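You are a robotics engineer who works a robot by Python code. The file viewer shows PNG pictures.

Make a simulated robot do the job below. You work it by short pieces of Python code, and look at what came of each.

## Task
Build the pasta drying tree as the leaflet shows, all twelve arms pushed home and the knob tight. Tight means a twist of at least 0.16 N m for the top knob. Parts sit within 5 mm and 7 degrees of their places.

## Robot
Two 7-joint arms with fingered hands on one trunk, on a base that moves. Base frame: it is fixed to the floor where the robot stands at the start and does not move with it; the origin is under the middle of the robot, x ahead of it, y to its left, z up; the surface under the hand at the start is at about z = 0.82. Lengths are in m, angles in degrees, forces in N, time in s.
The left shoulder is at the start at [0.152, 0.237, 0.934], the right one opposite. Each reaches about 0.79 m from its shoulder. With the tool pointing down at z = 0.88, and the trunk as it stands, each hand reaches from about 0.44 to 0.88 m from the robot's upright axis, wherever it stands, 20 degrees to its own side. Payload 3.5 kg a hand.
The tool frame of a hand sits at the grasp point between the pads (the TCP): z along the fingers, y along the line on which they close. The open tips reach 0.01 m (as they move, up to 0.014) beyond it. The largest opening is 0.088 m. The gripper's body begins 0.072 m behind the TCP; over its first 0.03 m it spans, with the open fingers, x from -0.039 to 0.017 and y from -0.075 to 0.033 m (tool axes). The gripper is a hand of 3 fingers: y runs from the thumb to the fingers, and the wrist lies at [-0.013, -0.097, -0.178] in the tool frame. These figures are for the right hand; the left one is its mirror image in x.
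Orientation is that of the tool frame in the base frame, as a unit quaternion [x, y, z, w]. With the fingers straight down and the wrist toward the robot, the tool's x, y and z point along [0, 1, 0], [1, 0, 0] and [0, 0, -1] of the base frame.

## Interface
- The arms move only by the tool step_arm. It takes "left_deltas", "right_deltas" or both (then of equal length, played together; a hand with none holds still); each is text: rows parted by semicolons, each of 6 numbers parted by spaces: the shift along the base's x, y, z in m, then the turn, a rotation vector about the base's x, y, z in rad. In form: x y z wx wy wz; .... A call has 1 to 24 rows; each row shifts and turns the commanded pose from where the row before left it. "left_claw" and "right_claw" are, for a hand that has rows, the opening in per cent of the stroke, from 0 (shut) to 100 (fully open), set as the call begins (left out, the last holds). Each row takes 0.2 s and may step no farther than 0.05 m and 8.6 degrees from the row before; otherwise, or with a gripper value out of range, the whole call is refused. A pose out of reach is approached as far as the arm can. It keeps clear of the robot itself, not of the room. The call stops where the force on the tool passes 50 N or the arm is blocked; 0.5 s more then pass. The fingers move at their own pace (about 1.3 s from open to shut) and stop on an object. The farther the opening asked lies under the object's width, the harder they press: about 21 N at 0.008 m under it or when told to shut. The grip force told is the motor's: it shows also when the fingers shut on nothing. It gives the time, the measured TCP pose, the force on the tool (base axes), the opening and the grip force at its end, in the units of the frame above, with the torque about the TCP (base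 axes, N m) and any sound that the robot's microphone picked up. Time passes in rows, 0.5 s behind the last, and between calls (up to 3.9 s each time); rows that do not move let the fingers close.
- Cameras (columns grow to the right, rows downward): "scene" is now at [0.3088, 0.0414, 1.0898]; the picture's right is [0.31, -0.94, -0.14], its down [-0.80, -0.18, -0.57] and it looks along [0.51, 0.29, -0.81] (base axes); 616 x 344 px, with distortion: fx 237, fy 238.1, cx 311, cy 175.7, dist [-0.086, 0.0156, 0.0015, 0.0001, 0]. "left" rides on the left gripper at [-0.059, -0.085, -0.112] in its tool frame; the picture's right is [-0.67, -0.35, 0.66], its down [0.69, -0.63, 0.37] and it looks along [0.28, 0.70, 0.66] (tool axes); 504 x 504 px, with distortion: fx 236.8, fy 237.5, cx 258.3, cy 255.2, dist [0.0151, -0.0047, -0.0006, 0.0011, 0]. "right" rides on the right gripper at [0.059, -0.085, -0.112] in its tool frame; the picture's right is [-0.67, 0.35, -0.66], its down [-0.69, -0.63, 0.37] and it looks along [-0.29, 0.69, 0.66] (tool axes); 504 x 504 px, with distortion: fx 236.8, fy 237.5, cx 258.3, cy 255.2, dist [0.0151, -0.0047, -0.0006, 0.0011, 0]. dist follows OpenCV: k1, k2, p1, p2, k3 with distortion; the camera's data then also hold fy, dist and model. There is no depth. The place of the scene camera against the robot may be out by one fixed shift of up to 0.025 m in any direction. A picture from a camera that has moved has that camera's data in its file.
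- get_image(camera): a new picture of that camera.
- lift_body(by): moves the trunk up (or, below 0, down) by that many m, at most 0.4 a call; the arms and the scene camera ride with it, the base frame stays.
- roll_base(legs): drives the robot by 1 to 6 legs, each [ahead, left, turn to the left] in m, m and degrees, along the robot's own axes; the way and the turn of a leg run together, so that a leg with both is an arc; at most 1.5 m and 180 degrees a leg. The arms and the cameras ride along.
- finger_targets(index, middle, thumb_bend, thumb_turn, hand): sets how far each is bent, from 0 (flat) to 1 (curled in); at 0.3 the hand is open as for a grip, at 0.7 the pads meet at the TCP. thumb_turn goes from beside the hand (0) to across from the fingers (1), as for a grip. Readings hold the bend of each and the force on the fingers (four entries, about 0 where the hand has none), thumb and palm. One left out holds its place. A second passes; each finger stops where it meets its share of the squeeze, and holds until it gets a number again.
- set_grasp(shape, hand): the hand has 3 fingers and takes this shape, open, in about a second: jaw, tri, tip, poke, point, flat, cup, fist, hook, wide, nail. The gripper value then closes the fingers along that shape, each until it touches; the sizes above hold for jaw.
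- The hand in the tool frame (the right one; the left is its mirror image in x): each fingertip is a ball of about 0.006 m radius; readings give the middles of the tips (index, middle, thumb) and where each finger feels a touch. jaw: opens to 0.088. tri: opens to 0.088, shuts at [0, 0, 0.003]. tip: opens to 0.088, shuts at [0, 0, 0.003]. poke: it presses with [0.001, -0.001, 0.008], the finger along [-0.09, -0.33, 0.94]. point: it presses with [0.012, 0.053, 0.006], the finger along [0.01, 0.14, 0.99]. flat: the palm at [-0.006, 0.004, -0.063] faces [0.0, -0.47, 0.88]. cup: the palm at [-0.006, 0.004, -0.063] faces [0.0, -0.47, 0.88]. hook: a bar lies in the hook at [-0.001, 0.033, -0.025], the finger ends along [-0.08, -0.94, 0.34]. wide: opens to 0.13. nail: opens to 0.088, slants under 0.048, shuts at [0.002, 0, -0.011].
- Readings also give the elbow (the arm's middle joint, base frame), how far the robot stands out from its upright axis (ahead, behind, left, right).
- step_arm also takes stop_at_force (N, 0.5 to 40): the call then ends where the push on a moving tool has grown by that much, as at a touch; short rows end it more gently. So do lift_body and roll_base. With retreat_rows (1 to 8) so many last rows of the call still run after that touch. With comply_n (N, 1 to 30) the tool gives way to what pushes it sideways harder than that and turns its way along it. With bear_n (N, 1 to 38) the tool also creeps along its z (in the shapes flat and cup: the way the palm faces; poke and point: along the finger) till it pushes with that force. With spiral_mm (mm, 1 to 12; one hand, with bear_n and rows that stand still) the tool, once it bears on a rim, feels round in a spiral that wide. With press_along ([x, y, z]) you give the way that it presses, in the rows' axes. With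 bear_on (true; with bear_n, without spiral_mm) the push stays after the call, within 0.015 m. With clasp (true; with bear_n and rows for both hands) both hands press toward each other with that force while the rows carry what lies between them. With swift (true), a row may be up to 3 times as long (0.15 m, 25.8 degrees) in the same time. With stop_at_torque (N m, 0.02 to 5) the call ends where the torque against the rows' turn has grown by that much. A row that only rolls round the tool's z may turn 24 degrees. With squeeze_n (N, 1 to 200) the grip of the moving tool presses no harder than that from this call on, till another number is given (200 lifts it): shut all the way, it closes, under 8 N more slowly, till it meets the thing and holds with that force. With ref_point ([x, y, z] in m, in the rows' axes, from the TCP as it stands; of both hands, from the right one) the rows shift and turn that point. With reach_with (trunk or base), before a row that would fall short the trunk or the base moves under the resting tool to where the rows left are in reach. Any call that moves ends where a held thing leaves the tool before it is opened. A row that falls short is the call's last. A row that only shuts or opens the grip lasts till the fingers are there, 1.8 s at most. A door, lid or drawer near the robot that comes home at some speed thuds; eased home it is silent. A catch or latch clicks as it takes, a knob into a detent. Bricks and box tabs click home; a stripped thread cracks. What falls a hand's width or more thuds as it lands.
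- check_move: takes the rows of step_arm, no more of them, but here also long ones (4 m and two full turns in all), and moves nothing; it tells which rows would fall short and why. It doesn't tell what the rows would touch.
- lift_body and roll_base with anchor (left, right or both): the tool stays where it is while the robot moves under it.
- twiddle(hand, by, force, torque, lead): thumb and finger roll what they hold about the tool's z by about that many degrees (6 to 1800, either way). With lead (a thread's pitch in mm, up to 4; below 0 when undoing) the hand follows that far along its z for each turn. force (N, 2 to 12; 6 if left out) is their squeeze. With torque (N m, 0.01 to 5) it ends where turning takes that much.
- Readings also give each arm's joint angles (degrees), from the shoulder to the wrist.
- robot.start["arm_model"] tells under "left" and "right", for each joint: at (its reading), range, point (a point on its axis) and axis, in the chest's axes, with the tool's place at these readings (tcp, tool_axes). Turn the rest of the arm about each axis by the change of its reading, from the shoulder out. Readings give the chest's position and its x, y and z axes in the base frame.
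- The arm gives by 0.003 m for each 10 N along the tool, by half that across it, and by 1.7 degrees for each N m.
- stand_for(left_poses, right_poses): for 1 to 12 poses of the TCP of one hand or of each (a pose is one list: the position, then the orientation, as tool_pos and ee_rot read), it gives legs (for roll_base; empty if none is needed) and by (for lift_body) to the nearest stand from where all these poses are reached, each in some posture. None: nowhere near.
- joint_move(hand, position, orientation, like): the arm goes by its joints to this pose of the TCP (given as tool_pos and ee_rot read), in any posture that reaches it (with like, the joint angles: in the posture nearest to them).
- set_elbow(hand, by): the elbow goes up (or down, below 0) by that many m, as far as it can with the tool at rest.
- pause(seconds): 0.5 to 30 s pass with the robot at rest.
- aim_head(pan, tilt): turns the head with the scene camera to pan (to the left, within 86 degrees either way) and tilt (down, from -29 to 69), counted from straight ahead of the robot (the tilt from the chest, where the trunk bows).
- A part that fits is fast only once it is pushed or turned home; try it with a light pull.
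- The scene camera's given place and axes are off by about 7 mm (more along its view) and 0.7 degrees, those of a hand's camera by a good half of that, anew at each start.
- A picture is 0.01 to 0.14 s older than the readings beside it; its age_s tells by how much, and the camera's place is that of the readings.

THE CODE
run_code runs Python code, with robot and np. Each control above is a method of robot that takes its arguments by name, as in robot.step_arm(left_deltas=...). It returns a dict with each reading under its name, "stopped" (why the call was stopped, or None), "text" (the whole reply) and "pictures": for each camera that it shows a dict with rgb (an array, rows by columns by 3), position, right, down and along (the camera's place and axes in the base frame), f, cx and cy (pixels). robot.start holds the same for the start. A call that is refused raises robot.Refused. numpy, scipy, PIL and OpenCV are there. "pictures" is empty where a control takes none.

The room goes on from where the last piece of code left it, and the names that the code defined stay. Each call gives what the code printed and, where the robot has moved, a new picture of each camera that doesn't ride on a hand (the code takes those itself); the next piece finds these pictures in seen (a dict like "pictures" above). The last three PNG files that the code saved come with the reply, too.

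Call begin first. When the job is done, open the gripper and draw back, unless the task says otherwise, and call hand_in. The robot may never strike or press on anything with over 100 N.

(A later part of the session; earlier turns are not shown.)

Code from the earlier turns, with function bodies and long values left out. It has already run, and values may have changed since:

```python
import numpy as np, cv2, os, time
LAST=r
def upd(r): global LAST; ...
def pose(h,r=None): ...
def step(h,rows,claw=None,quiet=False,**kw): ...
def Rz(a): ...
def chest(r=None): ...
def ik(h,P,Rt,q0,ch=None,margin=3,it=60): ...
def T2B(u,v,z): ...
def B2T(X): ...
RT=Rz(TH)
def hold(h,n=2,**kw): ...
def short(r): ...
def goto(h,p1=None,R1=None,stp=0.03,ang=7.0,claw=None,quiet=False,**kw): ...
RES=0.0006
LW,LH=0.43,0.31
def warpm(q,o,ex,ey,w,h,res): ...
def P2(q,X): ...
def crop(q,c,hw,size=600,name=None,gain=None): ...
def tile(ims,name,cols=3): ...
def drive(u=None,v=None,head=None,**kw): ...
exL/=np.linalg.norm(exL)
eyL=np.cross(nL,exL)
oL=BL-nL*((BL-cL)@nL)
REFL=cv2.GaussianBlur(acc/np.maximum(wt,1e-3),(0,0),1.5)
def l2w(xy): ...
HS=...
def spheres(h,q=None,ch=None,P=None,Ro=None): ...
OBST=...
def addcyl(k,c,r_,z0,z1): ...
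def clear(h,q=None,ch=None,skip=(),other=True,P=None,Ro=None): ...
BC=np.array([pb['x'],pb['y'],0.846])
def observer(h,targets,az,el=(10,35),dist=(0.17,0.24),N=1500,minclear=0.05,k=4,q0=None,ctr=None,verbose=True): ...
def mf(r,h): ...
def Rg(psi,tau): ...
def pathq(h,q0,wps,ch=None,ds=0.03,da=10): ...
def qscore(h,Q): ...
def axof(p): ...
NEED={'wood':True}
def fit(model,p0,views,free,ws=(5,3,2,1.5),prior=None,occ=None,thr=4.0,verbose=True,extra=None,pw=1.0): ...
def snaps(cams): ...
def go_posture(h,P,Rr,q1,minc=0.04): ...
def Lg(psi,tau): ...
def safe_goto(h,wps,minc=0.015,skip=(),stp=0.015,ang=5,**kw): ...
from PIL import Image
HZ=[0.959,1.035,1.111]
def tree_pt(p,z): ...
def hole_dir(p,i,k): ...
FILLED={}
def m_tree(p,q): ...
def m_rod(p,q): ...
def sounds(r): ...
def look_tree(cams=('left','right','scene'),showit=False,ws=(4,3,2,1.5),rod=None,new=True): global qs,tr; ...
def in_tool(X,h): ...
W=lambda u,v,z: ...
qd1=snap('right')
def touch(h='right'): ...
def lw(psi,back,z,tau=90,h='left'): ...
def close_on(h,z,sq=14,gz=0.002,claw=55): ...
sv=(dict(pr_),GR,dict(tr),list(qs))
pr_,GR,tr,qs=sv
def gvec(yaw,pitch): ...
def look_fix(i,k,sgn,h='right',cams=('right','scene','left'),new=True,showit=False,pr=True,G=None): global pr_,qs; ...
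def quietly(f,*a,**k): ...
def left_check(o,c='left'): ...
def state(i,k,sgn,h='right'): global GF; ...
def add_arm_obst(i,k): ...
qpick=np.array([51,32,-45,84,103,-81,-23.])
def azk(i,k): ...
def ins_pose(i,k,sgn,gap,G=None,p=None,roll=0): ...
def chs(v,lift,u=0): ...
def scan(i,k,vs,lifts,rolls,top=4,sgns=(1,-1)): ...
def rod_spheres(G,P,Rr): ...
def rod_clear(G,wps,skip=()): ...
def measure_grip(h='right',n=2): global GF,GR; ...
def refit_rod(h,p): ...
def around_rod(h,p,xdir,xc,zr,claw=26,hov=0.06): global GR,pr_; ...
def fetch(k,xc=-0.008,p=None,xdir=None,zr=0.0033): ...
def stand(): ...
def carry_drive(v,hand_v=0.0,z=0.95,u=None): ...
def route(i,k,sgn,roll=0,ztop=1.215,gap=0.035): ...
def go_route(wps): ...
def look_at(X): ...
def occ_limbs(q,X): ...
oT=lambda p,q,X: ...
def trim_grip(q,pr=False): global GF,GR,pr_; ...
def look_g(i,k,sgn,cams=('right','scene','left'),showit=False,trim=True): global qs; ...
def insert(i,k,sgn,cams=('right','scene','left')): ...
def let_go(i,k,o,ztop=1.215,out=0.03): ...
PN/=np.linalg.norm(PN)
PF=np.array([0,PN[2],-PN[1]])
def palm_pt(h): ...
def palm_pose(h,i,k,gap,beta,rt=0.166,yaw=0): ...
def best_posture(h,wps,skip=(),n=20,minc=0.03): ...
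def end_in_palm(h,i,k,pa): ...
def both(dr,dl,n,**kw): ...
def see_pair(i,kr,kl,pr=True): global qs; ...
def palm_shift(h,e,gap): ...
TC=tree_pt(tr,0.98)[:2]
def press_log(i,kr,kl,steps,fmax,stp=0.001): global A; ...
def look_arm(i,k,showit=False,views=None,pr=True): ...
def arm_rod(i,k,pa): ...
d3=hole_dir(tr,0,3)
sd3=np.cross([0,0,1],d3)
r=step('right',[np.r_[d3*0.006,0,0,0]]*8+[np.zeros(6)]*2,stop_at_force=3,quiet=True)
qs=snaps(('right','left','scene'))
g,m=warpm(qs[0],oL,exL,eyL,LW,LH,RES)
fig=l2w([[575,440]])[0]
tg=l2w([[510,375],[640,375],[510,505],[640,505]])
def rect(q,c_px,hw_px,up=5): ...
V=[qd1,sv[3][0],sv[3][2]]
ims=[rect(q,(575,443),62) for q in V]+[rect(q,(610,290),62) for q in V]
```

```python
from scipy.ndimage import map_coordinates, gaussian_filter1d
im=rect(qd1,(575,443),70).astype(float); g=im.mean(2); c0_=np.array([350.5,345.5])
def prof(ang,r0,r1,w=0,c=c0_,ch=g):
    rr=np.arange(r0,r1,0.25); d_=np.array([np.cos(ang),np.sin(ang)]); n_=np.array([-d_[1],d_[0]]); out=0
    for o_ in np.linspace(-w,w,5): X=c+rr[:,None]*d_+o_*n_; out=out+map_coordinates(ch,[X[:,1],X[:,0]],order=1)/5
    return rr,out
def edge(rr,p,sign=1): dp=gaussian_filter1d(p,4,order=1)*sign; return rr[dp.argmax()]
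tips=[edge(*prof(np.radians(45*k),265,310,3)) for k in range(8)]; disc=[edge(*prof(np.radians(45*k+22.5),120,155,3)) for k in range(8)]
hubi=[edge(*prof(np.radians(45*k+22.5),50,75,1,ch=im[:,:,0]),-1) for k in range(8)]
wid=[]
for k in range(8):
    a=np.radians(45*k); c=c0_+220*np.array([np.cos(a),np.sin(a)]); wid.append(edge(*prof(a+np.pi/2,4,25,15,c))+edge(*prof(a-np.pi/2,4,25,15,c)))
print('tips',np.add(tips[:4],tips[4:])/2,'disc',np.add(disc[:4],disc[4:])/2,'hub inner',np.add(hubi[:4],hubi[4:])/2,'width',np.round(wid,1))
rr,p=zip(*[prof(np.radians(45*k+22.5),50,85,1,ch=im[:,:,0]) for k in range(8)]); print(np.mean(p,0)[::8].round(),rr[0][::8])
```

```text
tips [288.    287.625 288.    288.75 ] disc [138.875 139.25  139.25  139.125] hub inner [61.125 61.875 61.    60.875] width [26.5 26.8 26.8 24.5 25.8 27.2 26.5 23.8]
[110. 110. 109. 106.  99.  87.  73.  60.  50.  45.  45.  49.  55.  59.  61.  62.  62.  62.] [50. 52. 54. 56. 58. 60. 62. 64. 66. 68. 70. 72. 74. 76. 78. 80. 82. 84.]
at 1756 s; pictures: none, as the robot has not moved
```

```python
def palm_pt(h): return np.array([-0.006 if h=='right' else 0.006,0.004,-0.063])+np.array([0.0008,0,0])-PF*0.0048-PN*0.003
P,Rr=pose('right'); goto('right',P+W(0,-0.07,0.0),Rr,stp=0.02,quiet=True); upd(robot.set_grasp(shape='flat',hand='right'))
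for h,k in (('right',3),('left',1)):
    Pa,Ra=palm_pose(h,0,k,0.055,0); print(safe_goto(h,[(Pa,Ra)],minc=0.008,stp=0.015,skip=('arm01','arm03')))
hold('right',2); A=see_pair(0,3,1)
def close_palms(i,kr,kl):
    global A
    for gap,n in ((0.02,6),(0.006,4)):
        r=both(palm_shift('right',A['right'][1],gap),palm_shift('left',A['left'][1],gap),n,stop_at_force=3); A=see_pair(i,kr,kl)
        if r['stopped'] or short(r): print(r['stopped']); return False
    return True
def see_pair(i,kr,kl,pr=True):
    global qs
    qs=snaps(('right','left','scene')); quietly(look_tree,new=False); A={}
    for h,k,q in (('right',kr,qs[0]),('left',kl,qs[1])):
        pa=look_arm(i,k,views=[q],pr=False)
        if pa['ne']<6: pa['rt']=FILLED[(i,k)]
        A[h]=(pa,end_in_palm(h,i,k,pa)); FILLED[(i,k)]=pa['rt']; pa['yw']=np.degrees(axof(pa)@np.cross([0,0,1],hole_dir(tr,i,k)))
    d=hole_dir(tr,i,kl); sh=(tree_pt(tr,HZ[i])-np.r_[TC,HZ[i]]); A['shift']=sh@d
    if pr: print('   depth,droop,yaw R,L',[np.round([(0.19-A[h][0]['rt'])*1000,A[h][0]['droop'],A[h][0]['yw']],1).tolist() for h in ('right','left')],'in palm R',(A['right'][1]*1000).round(1),'L',(A['left'][1]*1000).round(1),'hub shift',(RT.inv().apply(sh)*1000).round(1),'yaw',round(tr['a%d'%i],1))
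    return A
if close_palms(0,3,1): press_log(0,3,1,14,5)
A=see_pair(0,3,1)
```

```text
path 26 (0.035, 'rack') [46, 65, -76, 107, 100, 46, 35]
True
path 41 (0.079, 'table') [22, 56, -48, 115, 114, 39, 7]
True
   depth R,L [np.float64(24.4), np.float64(23.5)] [(52, 51), (52, 48)] end in palm R [-1.  -0.5 57.8] L [-0.6 -5.  57.1] hub shift [-0.2 -0.5 -0. ] yaw 22.3
   depth,droop,yaw R,L [[24.4, 1.8, 0.3], [23.5, 2.3, 2.4]] in palm R [-1.3  0.4 19.1] L [ 0.3  1.2 21. ] hub shift [-0.3 -0.4  0. ] yaw 22.0
   depth,droop,yaw R,L [[24.4, 1.4, 0.0], [23.5, 1.8, 0.8]] in palm R [ 0.6 -2.   5.5] L [-1.9  4.9  6.5] hub shift [-0.2 -0.4 -0. ] yaw 21.7
0 FR [ 0.  -0.1  0.1] FL [-0.  -0.   0.2] palm [0.0, 0.0, 0.0, 0.1, 0.1, 0.1] [0.1, 0.1] gapR [ 1.  -2.2  3.9] gapL [-4.3  6.5  5.2] shift -0.4 yaw 21.7  []
1 FR [-0.2  0.   0.1] FL [ 0.2 -0.1 -0.2] palm [0.1, 0.0, 0.0, 0.0, 0.0, 0.0] [0.0, 0.0] gapR [ 0.6 -2.3  3. ] gapL [0.6 2.4 4.4] shift -0.3 yaw 21.7  []
2 FR [ 0.1 -0.1  0.4] FL [-0.  -0.2  0.1] palm [0.1, 0.1, 0.1, 0.0, 0.0, 0.0] [0.0, 0.0] gapR [ 0.2 -2.4  2.2] gapL [-5.6  5.5  3.2] shift -0.3 yaw 21.6  []
3 FR [-0.2  0.1 -0. ] FL [-0.1  0.3  0. ] palm [0.0, 0.0, 0.0, 0.1, 0.1, 0.1] [0.1, 0.1] gapR [ 1.  -2.5  1.2] gapL [-1.8  4.8  2.1] shift -0.3 yaw 21.6  []
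4 FR [-0.   0.6  0.5] FL [-0.1  0.  -0.1] palm [0.1, 0.1, 0.0, 0.0, 0.0, 0.0] [0.0, 0.1] gapR [ 0.4 -2.6  0.2] gapL [0.9 1.3 1.1] shift -0.3 yaw 21.6  []
5 FR [-0.2 -0.1  0.1] FL [ 0.6 -0.  -0.1] palm [0.1, 0.0, 0.0, 0.0, 0.0, 0.0] [0.0, 0.2] gapR [ 1.3 -2.5 -0.6] gapL [-5.8  6.1 -0.8] shift -0.4 yaw 21.5  []
6 FR [0.7 0.4 0.1] FL [0.6 0.2 0. ] palm [0.0, 0.0, 0.1, 0.1, 0.0, 1.0] [0.0, 0.5] gapR [-0.4 -0.6 -1.4] gapL [-3.7  5.9 -1.1] shift -0.1 yaw 21.6  []
7 FR [ 2.1  0.1 -0.2] FL [ 1.9 -0.2 -0.1] palm [0.1, 0.0, 0.0, 0.0, 0.1, 2.6] [0.1, 2.2] gapR [ 0.4 -1.9 -2.2] gapL [ 0.1  0.1 -1.9] shift -0.1 yaw 21.8  []
8 FR [ 3.7 -0.3 -0.1] FL [ 3.6  0.1 -0.6] palm [0.1, 0.1, 0.0, 0.0, 0.1, 4.1] [0.0, 3.3] gapR [ 0.8 -2.1 -2.6] gapL [-1.9  4.4 -2.4] shift 0.1 yaw 21.9  []
9 FR [ 5.7 -0.3 -0. ] FL [5.3 0.1 0.1] palm [0.1, 0.0, 0.0, 0.0, 0.0, 5.8] [0.1, 5.2] gapR [ 0.9 -2.4 -3.1] gapL [ 0.4  0.4 -2.7] shift -0.0 yaw 22.0  []
   depth,droop,yaw R,L [[24.4, 1.4, -0.4], [23.5, 2.5, 2.3]] in palm R [ 0.8 -2.3 -3.1] L [ 0.4  0.4 -2.6] hub shift [-0.5 -0.1 -0. ] yaw 22.0
at 1774 s; pictures: scene
```

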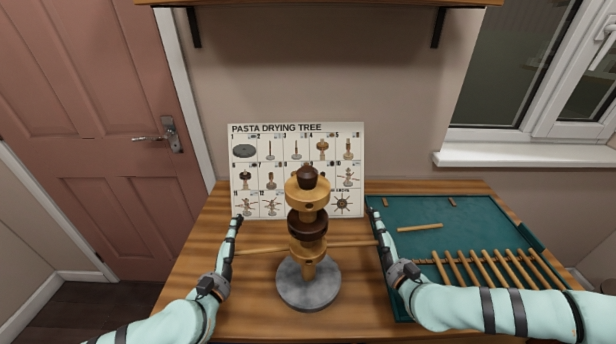

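```python
r=both(W(0.0005,0,0.0036),W(0.0055,0,0.0055),4); print(mf(r,'right'),mf(r,'left')); A=see_pair(0,3,1)
press_log(0,3,1,16,30); A=see_pair(0,3,1)
```

```text
[ 1.35 -4.31  0.18] [-1.89  4.56 -0.37]
   depth,droop,yaw R,L [[24.4, 0.8, 0.5], [23.5, 0.0, 0.2]] in palm R [-0.2 -0.8 -3.2] L [-0.9 -0.4 -3.3] hub shift [-0.4 -0.2  0. ] yaw 21.9
0 FR [ 6.   0.1 -0.5] FL [ 5.8  0.1 -0.4] palm [0.0, 0.0, 0.0, 0.1, 0.2, 6.5] [0.0, 5.9] gapR [ 0.8 -1.9 -3.6] gapL [-1.  -0.5 -3.5] shift 0.2 yaw 21.8  []
1 FR [ 7.5  0.3 -0.1] FL [ 8.2 -0.3 -0.1] palm [0.1, 0.0, 0.0, 0.0, 0.4, 8.5] [0.0, 8.1] gapR [ 0.8 -1.7 -3.9] gapL [-0.7 -0.3 -3.7] shift -0.0 yaw 21.8  []
2 FR [10.2 -0.  -0.4] FL [ 9.8  0.2 -0.2] palm [0.0, 0.0, 0.0, 0.1, 0.4, 10.2] [0.1, 9.8] gapR [ 1.3 -2.4 -4. ] gapL [-0.6 -0.  -3.9] shift 0.1 yaw 21.6  []
3 FR [13.1 -0.1 -0.3] FL [12.3  0.2 -0.5] palm [0.2, 0.0, 0.0, 0.1, 0.3, 13.5] [0.1, 12.7] gapR [ 1.1 -2.  -4.2] gapL [-0.5 -0.  -4. ] shift 0.2 yaw 21.5  []
4 FR [15.4  0.2  0.2] FL [15.   0.3 -0.2] palm [0.1, 0.0, 0.1, 0.0, 0.4, 16.1] [0.0, 15.8] gapR [ 1.3 -2.4 -4.5] gapL [ 0.1  0.8 -4.3] shift 0.0 yaw 21.4  []
5 FR [18.6 -0.1 -0.8] FL [18.1 -0.2  0. ] palm [0.0, 0.0, 0.0, 0.0, 0.2, 18.4] [0.0, 18.0] gapR [ 1.3 -2.3 -4.6] gapL [ 0.1  0.9 -4.6] shift 0.1 yaw 21.4  []
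6 FR [20.2  0.1 -0.2] FL [20.6  0.2 -0.2] palm [0.0, 0.0, 0.0, 0.1, 0.0, 21.1] [0.0, 21.0] gapR [ 1.2 -1.9 -4.7] gapL [-0.7 -0.3 -4.8] shift 0.0 yaw 21.4  []
7 FR [20.4 -0.2 -0.8] FL [19.9  0.2 -0.5] palm [0.1, 0.0, 0.0, 0.1, 0.5, 21.1] [0.0, 20.4] gapR [ 1.2 -2.  -4.7] gapL [-0.6 -0.1 -5. ] shift 0.1 yaw 21.4  []
8 FR [23.5 -0.1 -0.7] FL [23.6 -0.2 -0.5] palm [0.1, 0.0, 0.0, 0.1, 0.1, 23.9] [0.1, 24.0] gapR [ 1.2 -1.8 -4.9] gapL [-0.6  0.  -5.5] shift 0.2 yaw 21.3  []
9 FR [26.9 -0.2 -0.4] FL [27.2 -0.3 -0.2] palm [0.1, 0.0, 0.0, 0.0, 0.7, 27.8] [0.1, 27.4] gapR [ 1.2 -1.6 -5. ] gapL [-0.9 -0.6 -5.7] shift 0.1 yaw 21.5  []
10 FR [30.2  0.2 -0.5] FL [30.1 -0.3 -0.6] palm [0.1, 0.0, 0.0, 0.0, 0.0, 30.3] [0.0, 30.4] gapR [ 1.4 -1.9 -5.2] gapL [-0.9 -0.5 -5.8] shift -0.2 yaw 21.5  []
   depth,droop,yaw R,L [[24.4, 0.2, 0.3], [23.5, 0.2, 0.7]] in palm R [ 1.4 -1.9 -5.2] L [-0.9 -0.5 -5.8] hub shift [-0.5 -0.2  0. ] yaw 21.5
at 1788 s; pictures: scene
```

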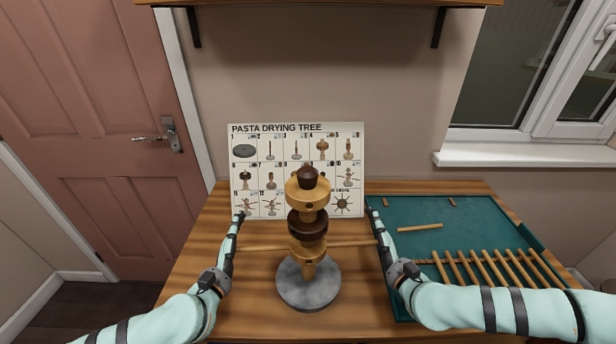

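```python
d=hole_dir(tr,0,1); d[2]=0
r=both(-d*0.018,d*0.018,9); print(sounds(r)); r=both(-d*0.045,d*0.045,5); A=see_pair(0,3,1); upd(robot.pause(seconds=3)); A=see_pair(0,3,1); print([A[h][0]['_q'] for h in ('right','left')])
```

```text
[]
   depth,droop,yaw R,L [[23.6, 1.5, -0.2], [23.5, 1.8, 1.1]] in palm R [-0.7 -1.6 46.1] L [ 3.6 -3.5 47.4] hub shift [-0.3 -0.  -0. ] yaw 21.6
   depth,droop,yaw R,L [[23.6, 1.5, -0.3], [23.4, 1.7, 0.9]] in palm R [-0.7 -1.6 45.9] L [ 3.6 -3.2 47.3] hub shift [-0.2 -0.1 -0.1] yaw 21.7
[[(53, 50)], [(53, 49)]]
at 1796 s; pictures: scene
```

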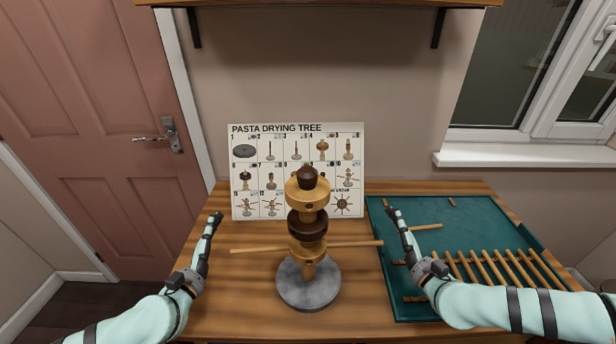

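```python
def park_left():
    v=stand()[1]; P,Rr=pose('left'); T_=B2T(P)
    ok=safe_goto('left',[(T2B(T_[0]-0.02,max(T_[1]+0.08,v+0.36),T_[2]+0.02),Rr),(T2B(0.38,v+0.48,1.02),Lg(35,75))],minc=0.012,stp=0.025); print('left parked',ok,LAST['left_joint angles']); return ok
def right_home(v=-0.04):
    P_,R_=T2B(0.465,v,0.99),Rg(89,0); q_,e=ik('right',P_,R_,qpick.copy(),margin=8)
    return go_posture('right',P_,R_,q_,minc=0.03)
park_left()
P,Rr=pose('right'); safe_goto('right',[(P+W(0,-0.10,0.06),Rr)],minc=0.012,stp=0.025); upd(robot.set_grasp(shape='tri',hand='right')); step('right',[np.zeros(6)]*3,claw=26,quiet=True)
drive(u=0,v=0.15); print(right_home()); look_at(tree_pt(tr,1.0))
print(fetch(3))
```

```text
path 25 (0.002, 'arm01') [-27, 122, -34, 108, 67, 72, 75]
left parked False [21.9, 55.4, -47.3, 115.6, 116.2, 39.1, 4.0]
path 49 (0.004, 'arm03') [51, 83, -79, 111, 91, 43, 56]
robot T [-0.0008  0.1532] head 18.7 trunk [-0.266, 0.189] out [0.576, 0.264, 0.548, 0.542]
  stop None ['left_touch: [-, -, [0.0, -0.009, -0.0757]]']
right [52.1, 59.7, -35.1, 99.1, 129.8, -92.8, -20.0] None
True
   y,z [ 4.1 25.7] [(43, 43)] zw 0.8432   y,z [-1.3  4.7] [(40, 40)] zw 0.8431   y,z [-0.2  3.6] [(42, 42)] zw 0.8429
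     touch [[8.2, 5.1, 3.4], [-6.4, 4.8, 3.3], [0.8, -6.6, 3.3]] open 0.007 bend [0.66, 0.67, 0.65, 1.0]
  closed F [-0.22  2.57  0.07] [4.8, 5.0, 0.0, 0.1, 7.5, 0.1]
  rod: centre x -5.1 at x=0 y,z [-1.7  3.4] yaw,pitch [ 0.1 -0.9] [(42, 42)] tips [[7.1, 8.2, 3.6], [-6.8, 7.8, 3.8], [0.0, -10.9, 1.7]] [4.2, 4.1] 8.3
     touch [[7.0, 4.0, 3.4], [-7.9, 3.7, 3.2], [1.0, -7.0, 2.6]] open 0.006 bend [0.67, 0.68, 0.65, 1.0]
True
at 1825 s; pictures: scene
```

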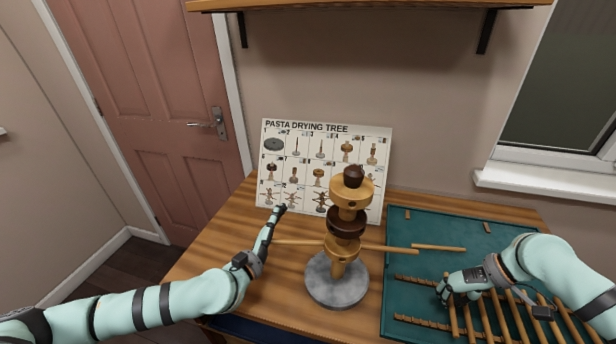

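```python
print(LAST['left_wrist_force'],LAST['left_finger forces'],LAST['right_wrist_force'])
qs=snaps(('right','left','scene'))
tile([cv2.resize(qs[0]['rgb'],(660,660),interpolation=cv2.INTER_CUBIC),cv2.resize(qs[1]['rgb'],(660,660),interpolation=cv2.INTER_CUBIC),crop(qs[2],(345,240),100,660)],'a.png')
NEED['wood']=False; best=None
for dv in (-0.105,-0.098,-0.092):
  for rx in (0,2,4):
    c=np.r_[TC,0]+W(0.003,dv,0); p=dict(tr,x=c[0],y=c[1],rx=rx*0.95,ry=rx*0.32)
    sig=dict(x=.005,y=.005,z=.002,rx=2,ry=2,a0=3,a1=3,a2=3)
    p=fit(m_tree,p,qs,list(sig),ws=(8,6,4,3,2,1.5),prior={k:(p[k],s) for k,s in sig.items()},occ=oT,verbose=False); s=sum(b for a,b in p['_q'])
    if best is None or s>best[0]: best=(s,p)
tr=best[1]; look_tree(new=False,showit=True); print(tr['rx'],tr['ry'])
```

```text
[-3.6, 5.8, 0.7] [0.1, 0.0, 0.0, 0.0, 0.1, 6.9] [0.2, 0.0, 0.1]
  tree [(89, 73), (88, 52), (143, 121)] foot [  6.  -79.6   0.4] top [  6.  -93.5   0. ] yaws [24.7 65.5 28.1]
2.7058985798771307 0.9154392558593114
at 1825 s; pictures: a.png, ov.png
```

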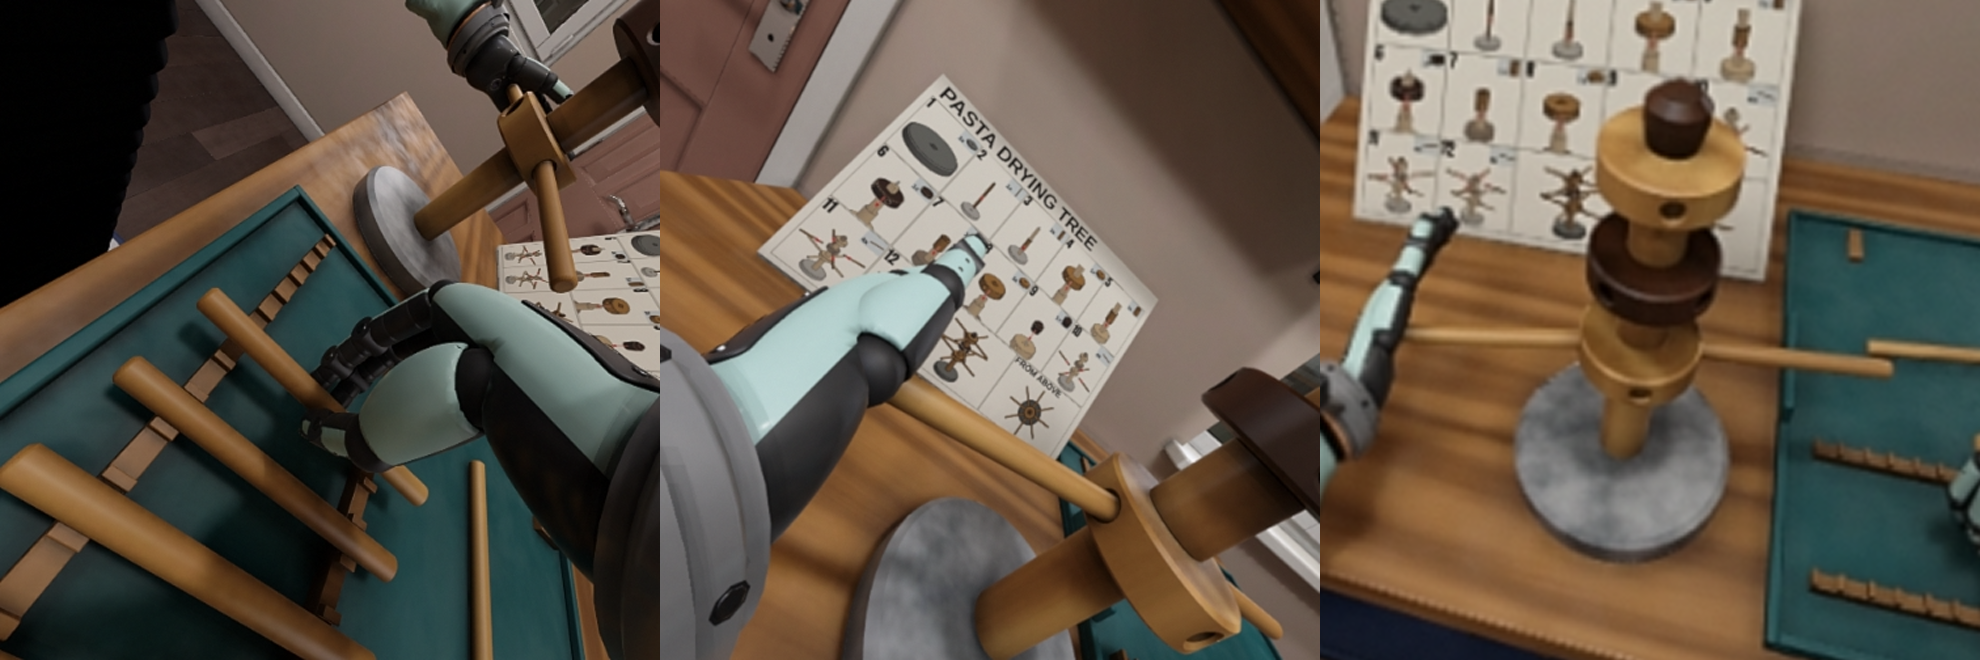

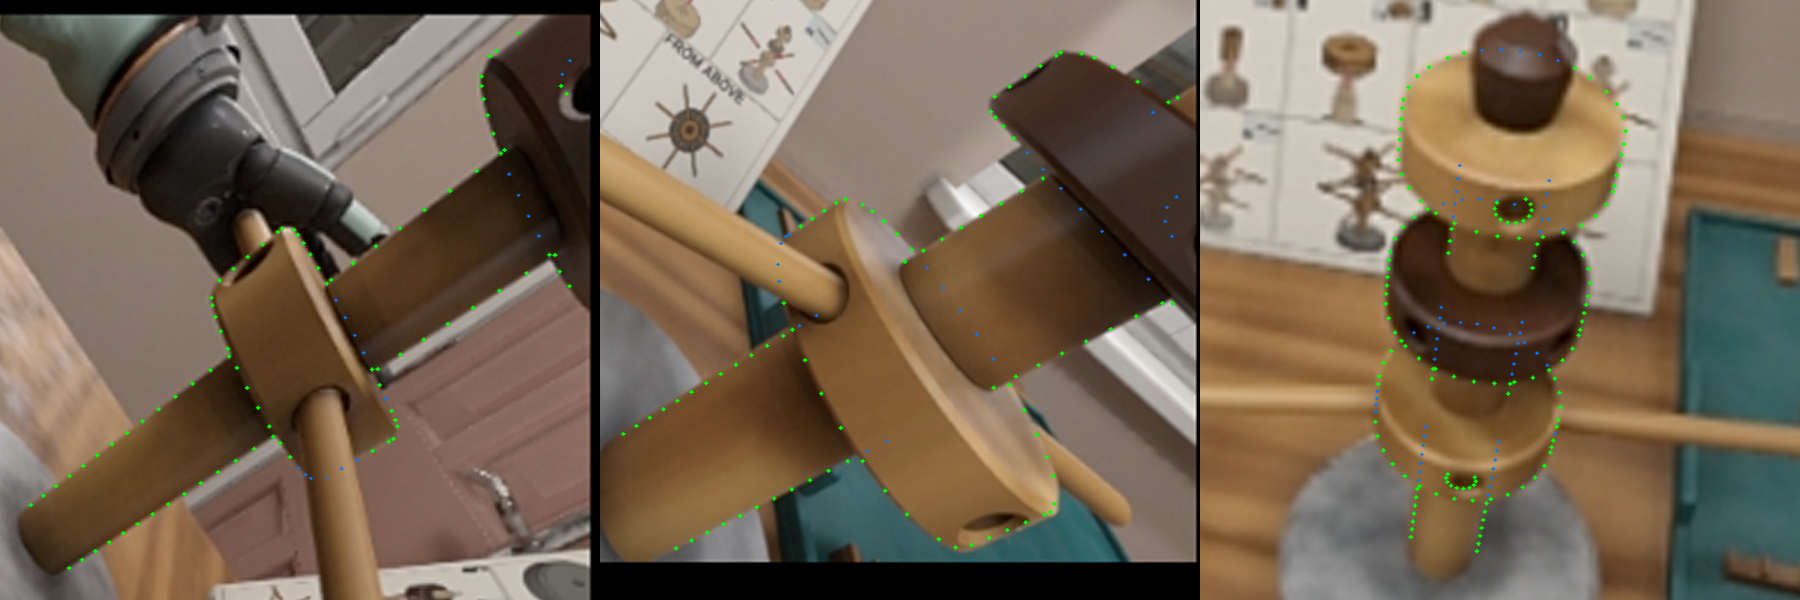

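```python
r=step('left',[np.r_[W(0,0.001,0),0,0,0]]*16+[np.r_[W(0,0.01,0),0,0,0]]*6+[np.zeros(6)]*2,quiet=True); print(mf(r,'left'),sounds(r))
c=tree_pt(tr,0.846); tr.update(x=c[0],y=c[1],rx=0,ry=0); look_tree(ws=(8,6,4,3,2,1.5))
def set_obst():
    global TC
    TC=tree_pt(tr,0.98)[:2]; c=TC.copy(); b=tree_pt(tr,0.846)[:2]
    for n_,z in zip(('h1','h2','h3'),HZ): addcyl(n_,c,0.04,z-0.013,z+0.013)
    addcyl('stack',c,0.017,0.846,1.124); addcyl('knobtop',c,0.018,1.124,1.158); addcyl('base',b,0.08,0.82,0.846)
    for i,k in FILLED: add_arm_obst(i,k)
set_obst(); look_arm(0,1); look_arm(0,3); print(clear('left',LAST['left_joint angles']),clear('right',LAST['right_joint angles'],skip=('rack','table')))
P,Rr=pose('left'); dv=W(-0.006,0.08,0)
for psi in (50,65):
    wps=[(P+W(-0.05,0.04,-0.02),Rr),lw(25,0.17,0.91),lw(35,0.10,0.905),lw(psi,0.04,0.903),lw(psi,-0.002,0.903)]
    Q=pathq('left',LAST['left_joint angles'],[(P,Rr)]+wps); Q2=pathq('left',Q[-1],[wps[-1],(wps[-1][0]+dv,wps[-1][1])])
    print(psi,round(qscore('left',Q)),Q[-1].round(),min(clear('left',qq,skip=('stack',)) for qq in Q[1:]),round(qscore('left',Q2)),Q2[-1].round())
```

```text
[0.05 0.02 0.27] []
  tree [(54, 30), (94, 76), (140, 123)] foot [  5.7 -78.1   0.1] top [  4.8 -80.3   0.1] yaws [25.3 65.6 28.6]
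  arm (0, 1) depth 24.2 droop 1.5 yaw 0.2 [(30, 15), (7, 6), (35, 19)] end pts [6, 7, 3]
  arm (0, 3) depth 23.7 droop 1.8 yaw 3.9 [(3, 3), (52, 45), (52, 33)] end pts [0, 10, 10]
(0.004, 'arm01') (0.059, 'arm03')
50 34 [  8.  15. -39. 103.  97.  47. -21.] (0.014, 'arm01') 38 [  4.  27. -35. 109. 102.  43. -14.]
65 24 [  6.   1. -36.  98.  81.  59. -25.] (0.014, 'arm01') 24 [  2.  12. -32. 106.  90.  54. -23.]
at 1830 s; pictures: scene
```

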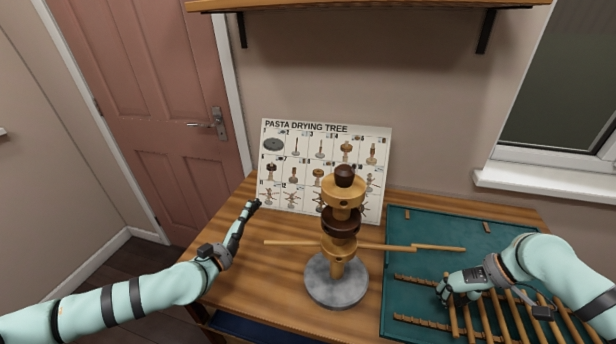

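```python
HS_JAW=HS.copy()
HS_FLAT=np.vstack([HS_JAW[:5],[[-0.004,0.012,-0.078,0.018],[-0.002,0.04,-0.055,0.02],[0,0.065,-0.032,0.016],[0,0.085,-0.014,0.014],[0.022,0.005,-0.068,0.017],[0.036,0.035,-0.044,0.012]]])
_sph0=spheres if '_sph0' not in globals() else _sph0
def spheres(h,q=None,ch=None,P=None,Ro=None):
    global HS
    HS=HS_FLAT if (FORCE_FLAT.get(h) or LAST[h+'_shape']=='flat') else HS_JAW
    S=_sph0(h,q,ch,P,Ro); HS=HS_JAW; return S
FORCE_FLAT={}
_drive0=drive if '_drive0' not in globals() else _drive0
def drive(u=None,v=None,head=None,minc=0.025,G=None):
    x_,y_,hd=LAST['robot x, y, heading']; cur=B2T([x_,y_,0]); D=T2B(cur[0] if u is None else u,cur[1] if v is None else v,0)-[x_,y_,0]; c0=chest(); dh=0 if head is None else head-hd; O=np.array([x_,y_,0]); worst=(9,'')
    for s in np.linspace(0,1,25):
        Rs=Rz(dh*s); ch=(O+D*s+Rs.apply(c0[0]-O),Rs.as_matrix()@c0[1])
        for h in ('left','right'): worst=min(worst,clear(h,np.array(LAST[h+'_joint angles']),ch))
        if G is not None:
            P,Rr=pose('right'); X=O+D*s+Rs.apply(rod_spheres(G,P,Rr)-O); worst=min([worst]+[(round(float(f(X).min()-0.006),3),k_) for k_,f in OBST.items()])
    print('  drive clearance',worst)
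    if worst[0]<minc: raise RuntimeError('drive not clear')
    r=_drive0(u,v,head,stop_at_force=8)
    if r['stopped']: raise RuntimeError('drive stopped')
    return r
def must(x):
    if not x: raise RuntimeError('step refused or failed')
    return x
P,Rr=pose('left'); must(safe_goto('left',[(P+W(-0.05,0.06,-0.02),Rr)],minc=0.012,stp=0.02))
upd(robot.set_grasp(shape='wide',hand='left')); step('left',[np.zeros(6)]*3,claw=70,quiet=True)
must(safe_goto('left',[lw(25,0.17,0.91),lw(35,0.10,0.905),lw(60,0.035,0.903)],minc=0.012,skip=('stack',),stp=0.015,stop_at_force=4)); hold('left',2)
look_tree(showit=True); print(close_on('left',0.903,sq=18,gz=-0.001))
```

```text
path 35 (0.047, 'arm01') [0, 70, -32, 112, 77, 31, 54]
path 32 (0.033, 'table') [0, 9, -38, 106, 86, 55, -24]
  tree [(98, 54), (95, 86), (141, 119)] foot [  5.4 -78.6  -0.1] top [  5.5 -80.3  -0.1] yaws [27.9 65.7 28.7]
  in tool [-2.1  1.3 35.4]
  tree [(95, 71), (92, 84), (136, 108)] foot [  5.2 -79.1  -0.2] top [  5.6 -80.   -0.2] yaws [29.1 65.8 29.1]
  in tool [ 2.5 -3.2 -1. ]
  tree [(92, 63), (91, 83), (137, 114)] foot [  5.3 -78.4  -0.1] top [  5.5 -80.   -0.1] yaws [29.5 65.9 29.3]
  in tool [-0.2  0.1 -1. ]
  tree [(91, 68), (90, 83), (130, 106)] foot [  4.7 -78.7   0.1] top [ -2.3 -80.7   0. ] yaws [29.9 65.9 29.8]
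  held [-0.6 -1.8 -2.2] [0.62 0.45 0.51] [12.2, 4.8, 0.0, 0.0, 17.1, 0.0]
     touch [[-5.3, 14.9, 3.3], [8.3, 16.2, 1.9], [-0.6, -16.8, 1.9]] open 0.0248 bend [0.59, 0.58, 0.58, 1.0]
True
at 1856 s; pictures: scene, ov.png
```

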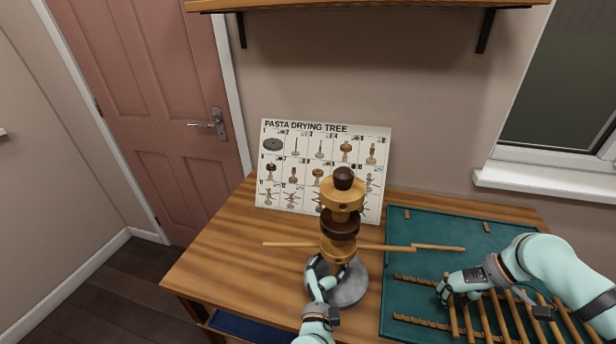

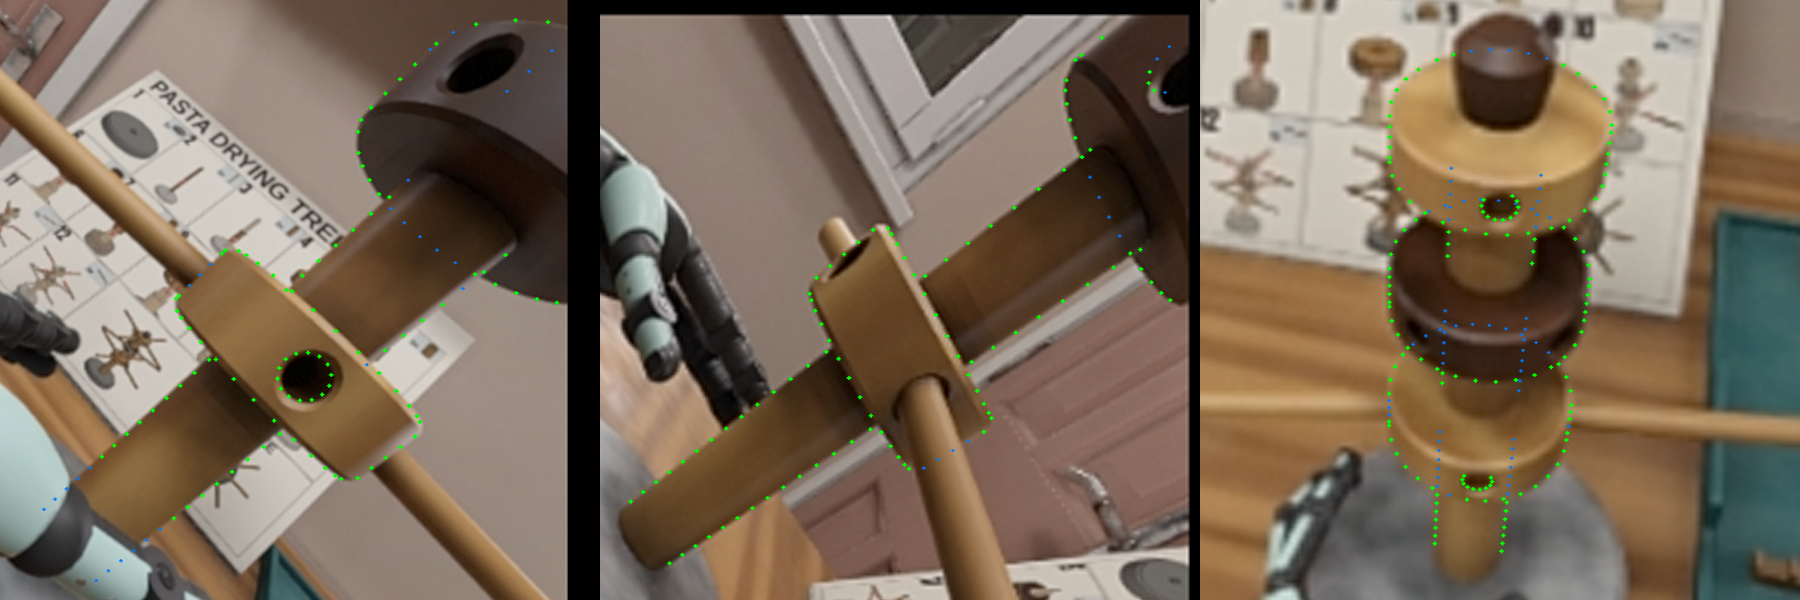

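```python
upd(robot.finger_targets(thumb_turn=1.0,hand='left')); tr['a1']=tr['a0']+45; look_tree()
for j in range(9):
    e_=np.r_[BC[:2],0.846]-tree_pt(tr,0.846); e_[2]=0; dist=np.linalg.norm(e_)
    if dist<0.003: break
    mv=e_*min(1,0.013/dist); dyaw=np.radians(np.clip(22.0-tr['a0'],-2,2)*min(1,dist/0.013))
    r=step('left',[np.r_[mv/5,0,0,dyaw/5]]*5+[np.zeros(6)]*2,quiet=True,stop_at_force=12); F=mf(r,'left')
    tr['x']+=mv[0]; tr['y']+=mv[1]; 
    if j==0: tr['rx']-=2*np.sin(np.arctan2(mv[1],mv[0])); tr['ry']+=2*np.cos(np.arctan2(mv[1],mv[0]))
    look_tree(ws=(7,5,4,3,2,1.5)); c=in_tool(tree_pt(tr,0.903),'left'); print('    F',B2T(F).round(1),'sleeve in tool',(c*1000).round(1),r['left_opening'],r['stopped'] or '',sounds(r))
    if r['stopped'] or short(r) or abs(c[2])>0.007 or r['left_opening']<0.02 or sounds(r): break
```

```text
tree [(89, 62), (96, 91), (133, 115)] foot [  4.2 -78.7   0. ] top [  1.4 -77.5   0. ] yaws [29.4 74.1 29.6]
  tree [(93, 67), (93, 88), (128, 117)] foot [  4.6 -77.4   0.7] top [ -1.4 -62.2   0.2] yaws [29.8 74.  29.7]
    F [  1.7 -11.3   1.4] sleeve in tool [-1.1 -3.6 -1.3] 0.024  []
  tree [(87, 69), (89, 74), (134, 124)] foot [  3.  -68.9   3.7] top [ -4.7 -34.1   1.4] yaws [28.9 73.4 28.9]
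    F [  0.5 -12.5   4.2] sleeve in tool [-2.3 -4.9 -1.1] 0.0243  []
  tree [(90, 71), (89, 78), (142, 129)] foot [  1.6 -57.4   3.8] top [ -4.2 -21.5   1.4] yaws [27.7 73.  28. ]
    F [ -0.8 -13.4   5.6] sleeve in tool [-2.6 -5.9 -1.2] 0.0242  []
  tree [(84, 62), (92, 75), (143, 124)] foot [  0.8 -41.6   2.8] top [ -3.9 -12.6   1.3] yaws [26.1 71.6 27. ]
    F [ -0.1 -10.4   1.2] sleeve in tool [-1.7 -5.7 -1.2] 0.0246  []
  tree [(82, 56), (90, 75), (148, 125)] foot [ -0.6 -31.2   3.8] top [-3.5  5.2  1.4] yaws [23.8 70.2 26.3]
    F [ -1.5 -12.5   3.6] sleeve in tool [-2.4 -5.9 -1.1] 0.0246  []
  tree [(83, 61), (93, 77), (153, 127)] foot [ -0.7 -17.7   3.9] top [-2.  18.7  1.5] yaws [22.1 68.5 25.8]
    F [ -1.6 -11.4   3.1] sleeve in tool [-2.4 -5.8 -1.1] 0.0246  []
  tree [(86, 60), (96, 81), (151, 134)] foot [-0.2 -2.6  2.9] top [-1.2 27.3  1.3] yaws [22.5 67.6 25.3]
    F [ -1.2 -11.5   1.9] sleeve in tool [-1.7 -5.6 -1.3] 0.0246  []
at 1868 s; pictures: scene
```

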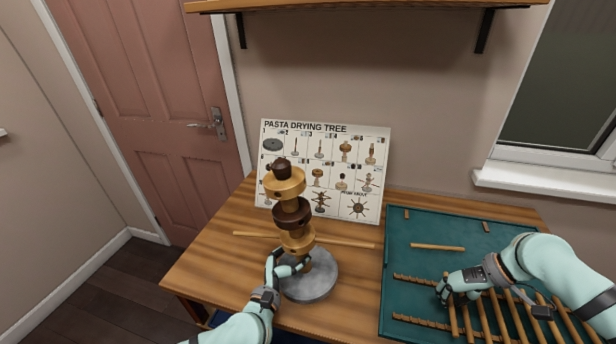

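```python
import inspect
for it in range(16):
    F=mf(hold('left',3),'left'); Fh=np.r_[F[:2],0]
    print(it,F.round(1),B2T(pose('left')[0]))
    if np.linalg.norm(Fh)<0.8: break
    d=Fh/np.linalg.norm(Fh)*min(0.0015,0.0004+0.00015*np.linalg.norm(Fh))
    r=step('left',[np.r_[d,0,0,0]],quiet=True)
    if r['stopped']: print(r['stopped']); break
```

```text
0 [  2.9 -10.8   1.5] [0.4852 0.3066 0.9067]
1 [  2.9 -10.2   0.9] [0.4856 0.3055 0.9059]
2 [ 3.7 -9.7  0.8] [0.4864 0.3042 0.9045]
3 [  3.2 -10.2   0.6] [0.4858 0.3025 0.9044]
4 [ 1.8 -8.2 -0.8] [0.4852 0.3019 0.9047]
5 [ 0.9 -6.1 -0.3] [0.4852 0.3013 0.9046]
6 [ 0.4 -4.5  0.1] [0.4849 0.3017 0.9046]
7 [ 0.8 -3.5  0.5] [0.4856 0.3    0.905 ]
8 [ 0.8 -2.6  0.7] [0.4855 0.2996 0.9048]
9 [-0.5 -1.2 -0.7] [0.4857 0.2984 0.9045]
10 [ 0.2 -0.7  0.9] [0.4853 0.2978 0.9039]
at 1881 s; pictures: scene
```

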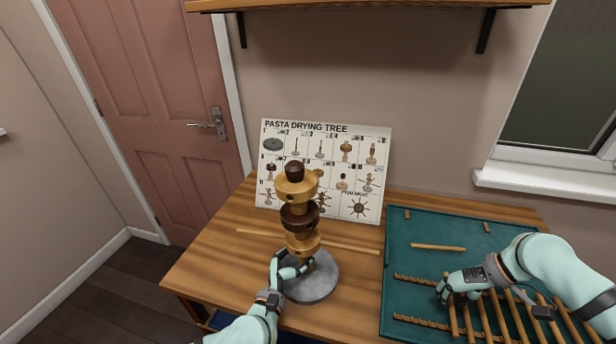

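```python
r=hold('left',3,claw=0,squeeze_n=6); print(mf(r,'left'),r['left_opening'],r['left_shape'],r['left_fingertips'])
for c in (24,28,36,45,60):
    r=hold('left',3,claw=c); print(c,mf(r,'left').round(1),r['left_opening'],r['left_shape'],r['left_finger forces'],sounds(r))
tr.update(rx=0,ry=0)
print({k:(round(v,4) if np.isscalar(v) else '') for k,v in tr.items()})
for _ in range(2): look_tree(ws=(8,6,4,3,2,1.5))
look_tree(showit=True)
```

```text
[ 0.22 -1.08  0.73] 0.0266 wide [[-0.005, 0.0182, 0.0027], [0.0103, 0.0196, 0.0025], [-0.0011, -0.021, 0.0035]]
24 [ 0.  -0.8  0.2] 0.0312 wide [0.1, 0.0, 0.0, 0.0, 0.4, 0.1] []
28 [ 0.2 -0.3  0.1] 0.0382 wide [0.0, 0.0, 0.0, 0.0, 0.3, 0.1] []
36 [-0.1 -0.3 -0.1] 0.0448 wide [0.1, 0.0, 0.1, 0.0, 0.0, 0.0] []
45 [ 0.  0. -0.] 0.0551 wide [0.0, 0.1, 0.0, 0.0, 0.0, 0.1] []
60 [ 0.1  0.1 -0.2] 0.0759 wide [0.0, 0.0, 0.0, 0.1, 0.1, 0.0] []
{'x': np.float64(0.3547), 'y': np.float64(0.4507), 'z': np.float64(0.002), 'rx': 0, 'ry': 0, 'a0': np.float64(22.5073), 'a1': np.float64(67.6211), 'a2': np.float64(25.2536), 'r': np.float64(0.0396), 'ch': np.float64(0.0021), 'rh': np.float64(0.0062), 'dh': np.float64(0.0375), 'rs': np.float64(0.0166), '_q': '', '_data': ''}
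  tree [(28, 8), (99, 38), (105, 31)] foot [ 3.  16.9  0.4] top [ 1.6 11.9  0.3] yaws [22.3 66.9 24.9]
  tree [(24, 11), (105, 53), (101, 37)] foot [ 3.1 13.4  0.8] top [ 1.8 11.2  0.7] yaws [22.4 66.4 24.6]
  tree [(25, 8), (106, 54), (101, 38)] foot [ 2.8 11.9  0.4] top [ 1.6 10.5  0.4] yaws [22.4 66.  24.4]
at 1887 s; pictures: scene, ov.png
```

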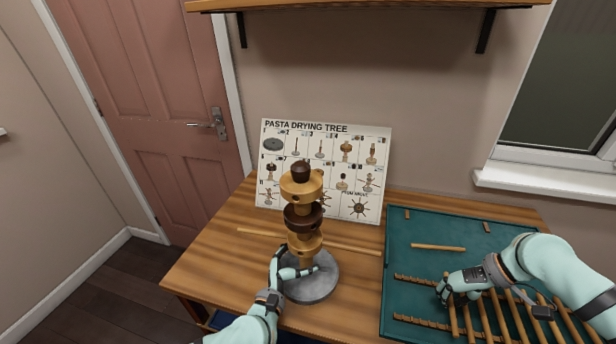

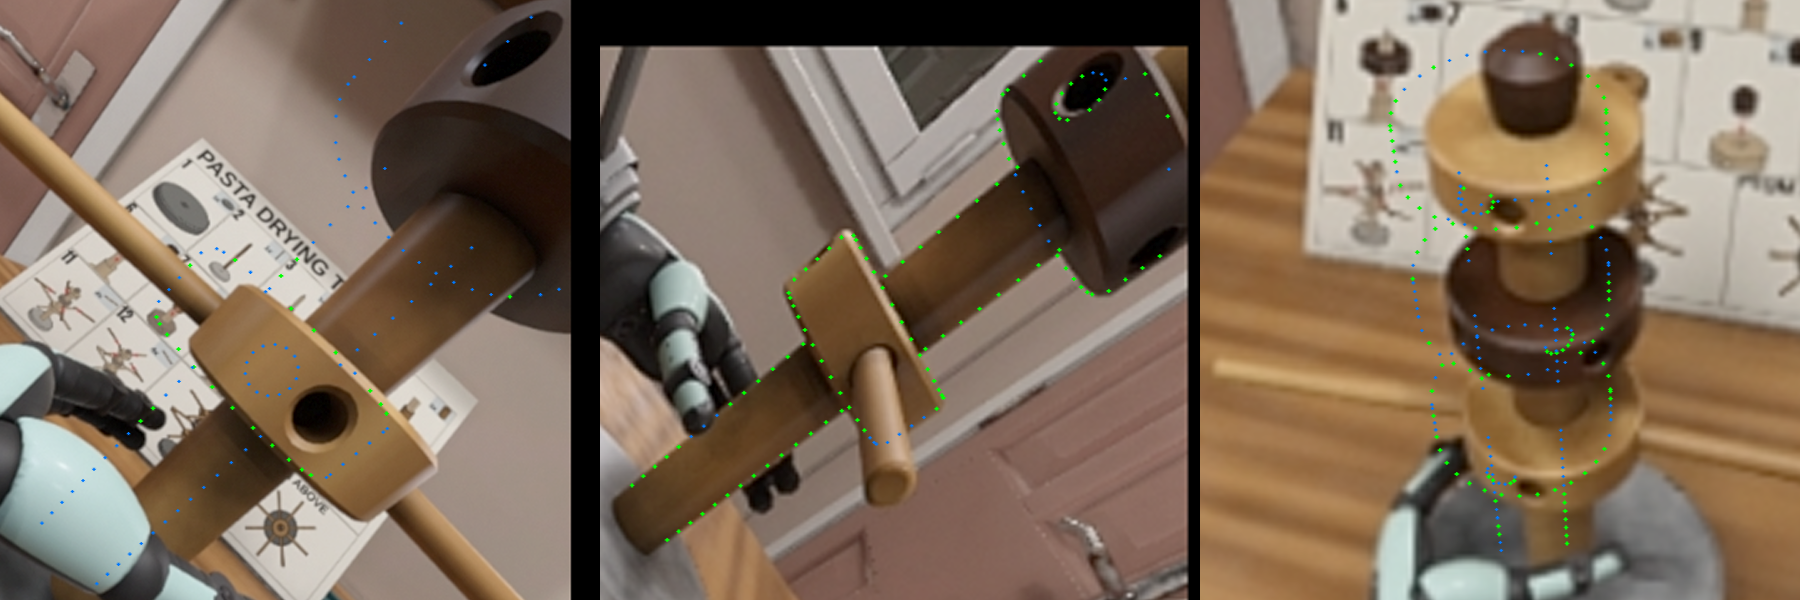

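```python
c=T2B(0.484,0.298,1.0); tr.update(x=c[0],y=c[1],z=0,rx=0,ry=0,a0=22.5,a1=67.6,a2=24)
for _ in range(2): look_tree(ws=(8,6,4,3,2,1.5))
look_tree(showit=True)
set_obst()
look_arm(0,1); look_arm(0,3,True)
```

```text
  tree [(100, 69), (108, 96), (146, 126)] foot [-0.5 -4.3  0.1] top [-0.5 -3.9  0.1] yaws [22.5 66.8 23.1]
  tree [(90, 58), (107, 97), (146, 130)] foot [-0.6 -4.3  0.1] top [-0.5 -3.9  0.1] yaws [22.4 66.2 22.2]
  tree [(91, 59), (107, 98), (145, 130)] foot [-0.6 -4.3  0.1] top [-0.5 -4.   0.1] yaws [22.4 66.  21.6]
  arm (0, 1) depth 26.0 droop 2.1 yaw -1.3 [(49, 49), (0, 0), (49, 34)] end pts [9, 0, 9]
  arm (0, 3) depth 24.2 droop 2.3 yaw -3.2 [(25, 25), (50, 39), (51, 32)] end pts [0, 11, 10]
at 1887 s; pictures: ov.png
```

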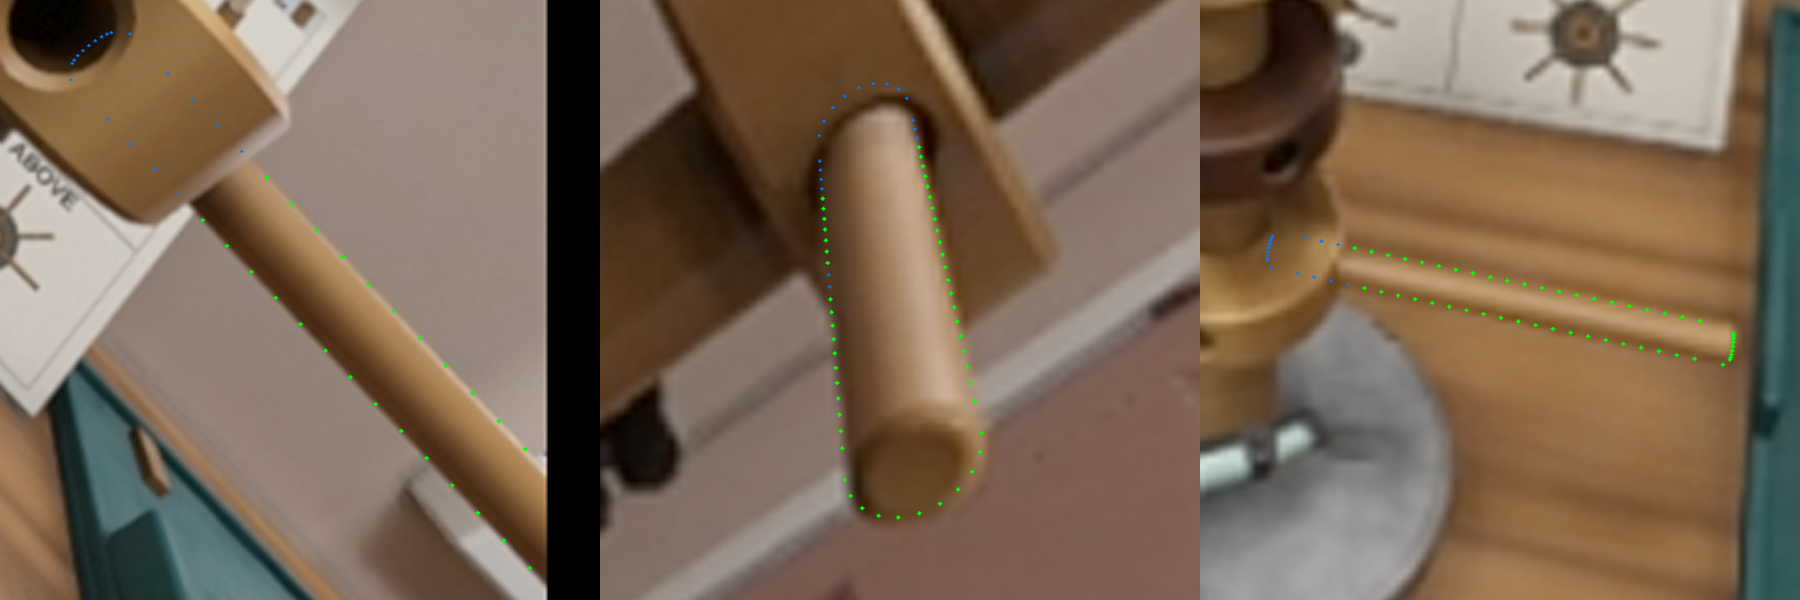

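```python
must(safe_goto('left',[lw(50,.05,.906)],minc=-0.02,stp=0.008,stop_at_force=3))
must(safe_goto('left',[lw(35,.09,.912), lw(30,.14,.93)],minc=0.005,stop_at_force=4))
print(B2T(pose('left')[0]))
```

```text
path 42 (0.019, 'base') [2, 39, -41, 116, 98, 52, -8]
path 32 (0.016, 'arm01') [-2, 69, -38, 116, 75, 37, 48]
[0.4105 0.4165 0.9304]
at 1895 s; pictures: scene
```

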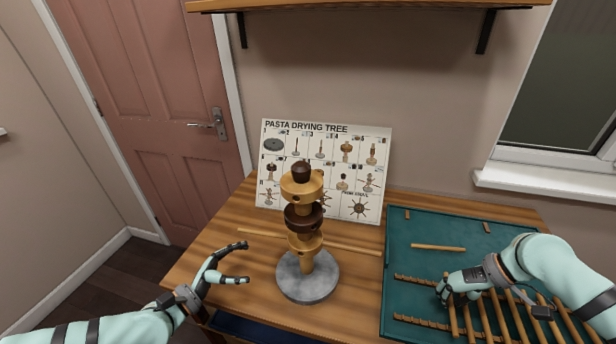

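```python
v=stand()[1]
must(safe_goto('left',[(T2B(0.39,0.50,0.93),pose('left')[1]),(T2B(0.36,v+0.45,0.98),Lg(35,75))],minc=0.012,stp=0.02,stop_at_force=6))
```

```text
path 35 (0.016, 'arm01') [-22, 112, -36, 112, 68, 64, 67]
at 1904 s; pictures: scene
```

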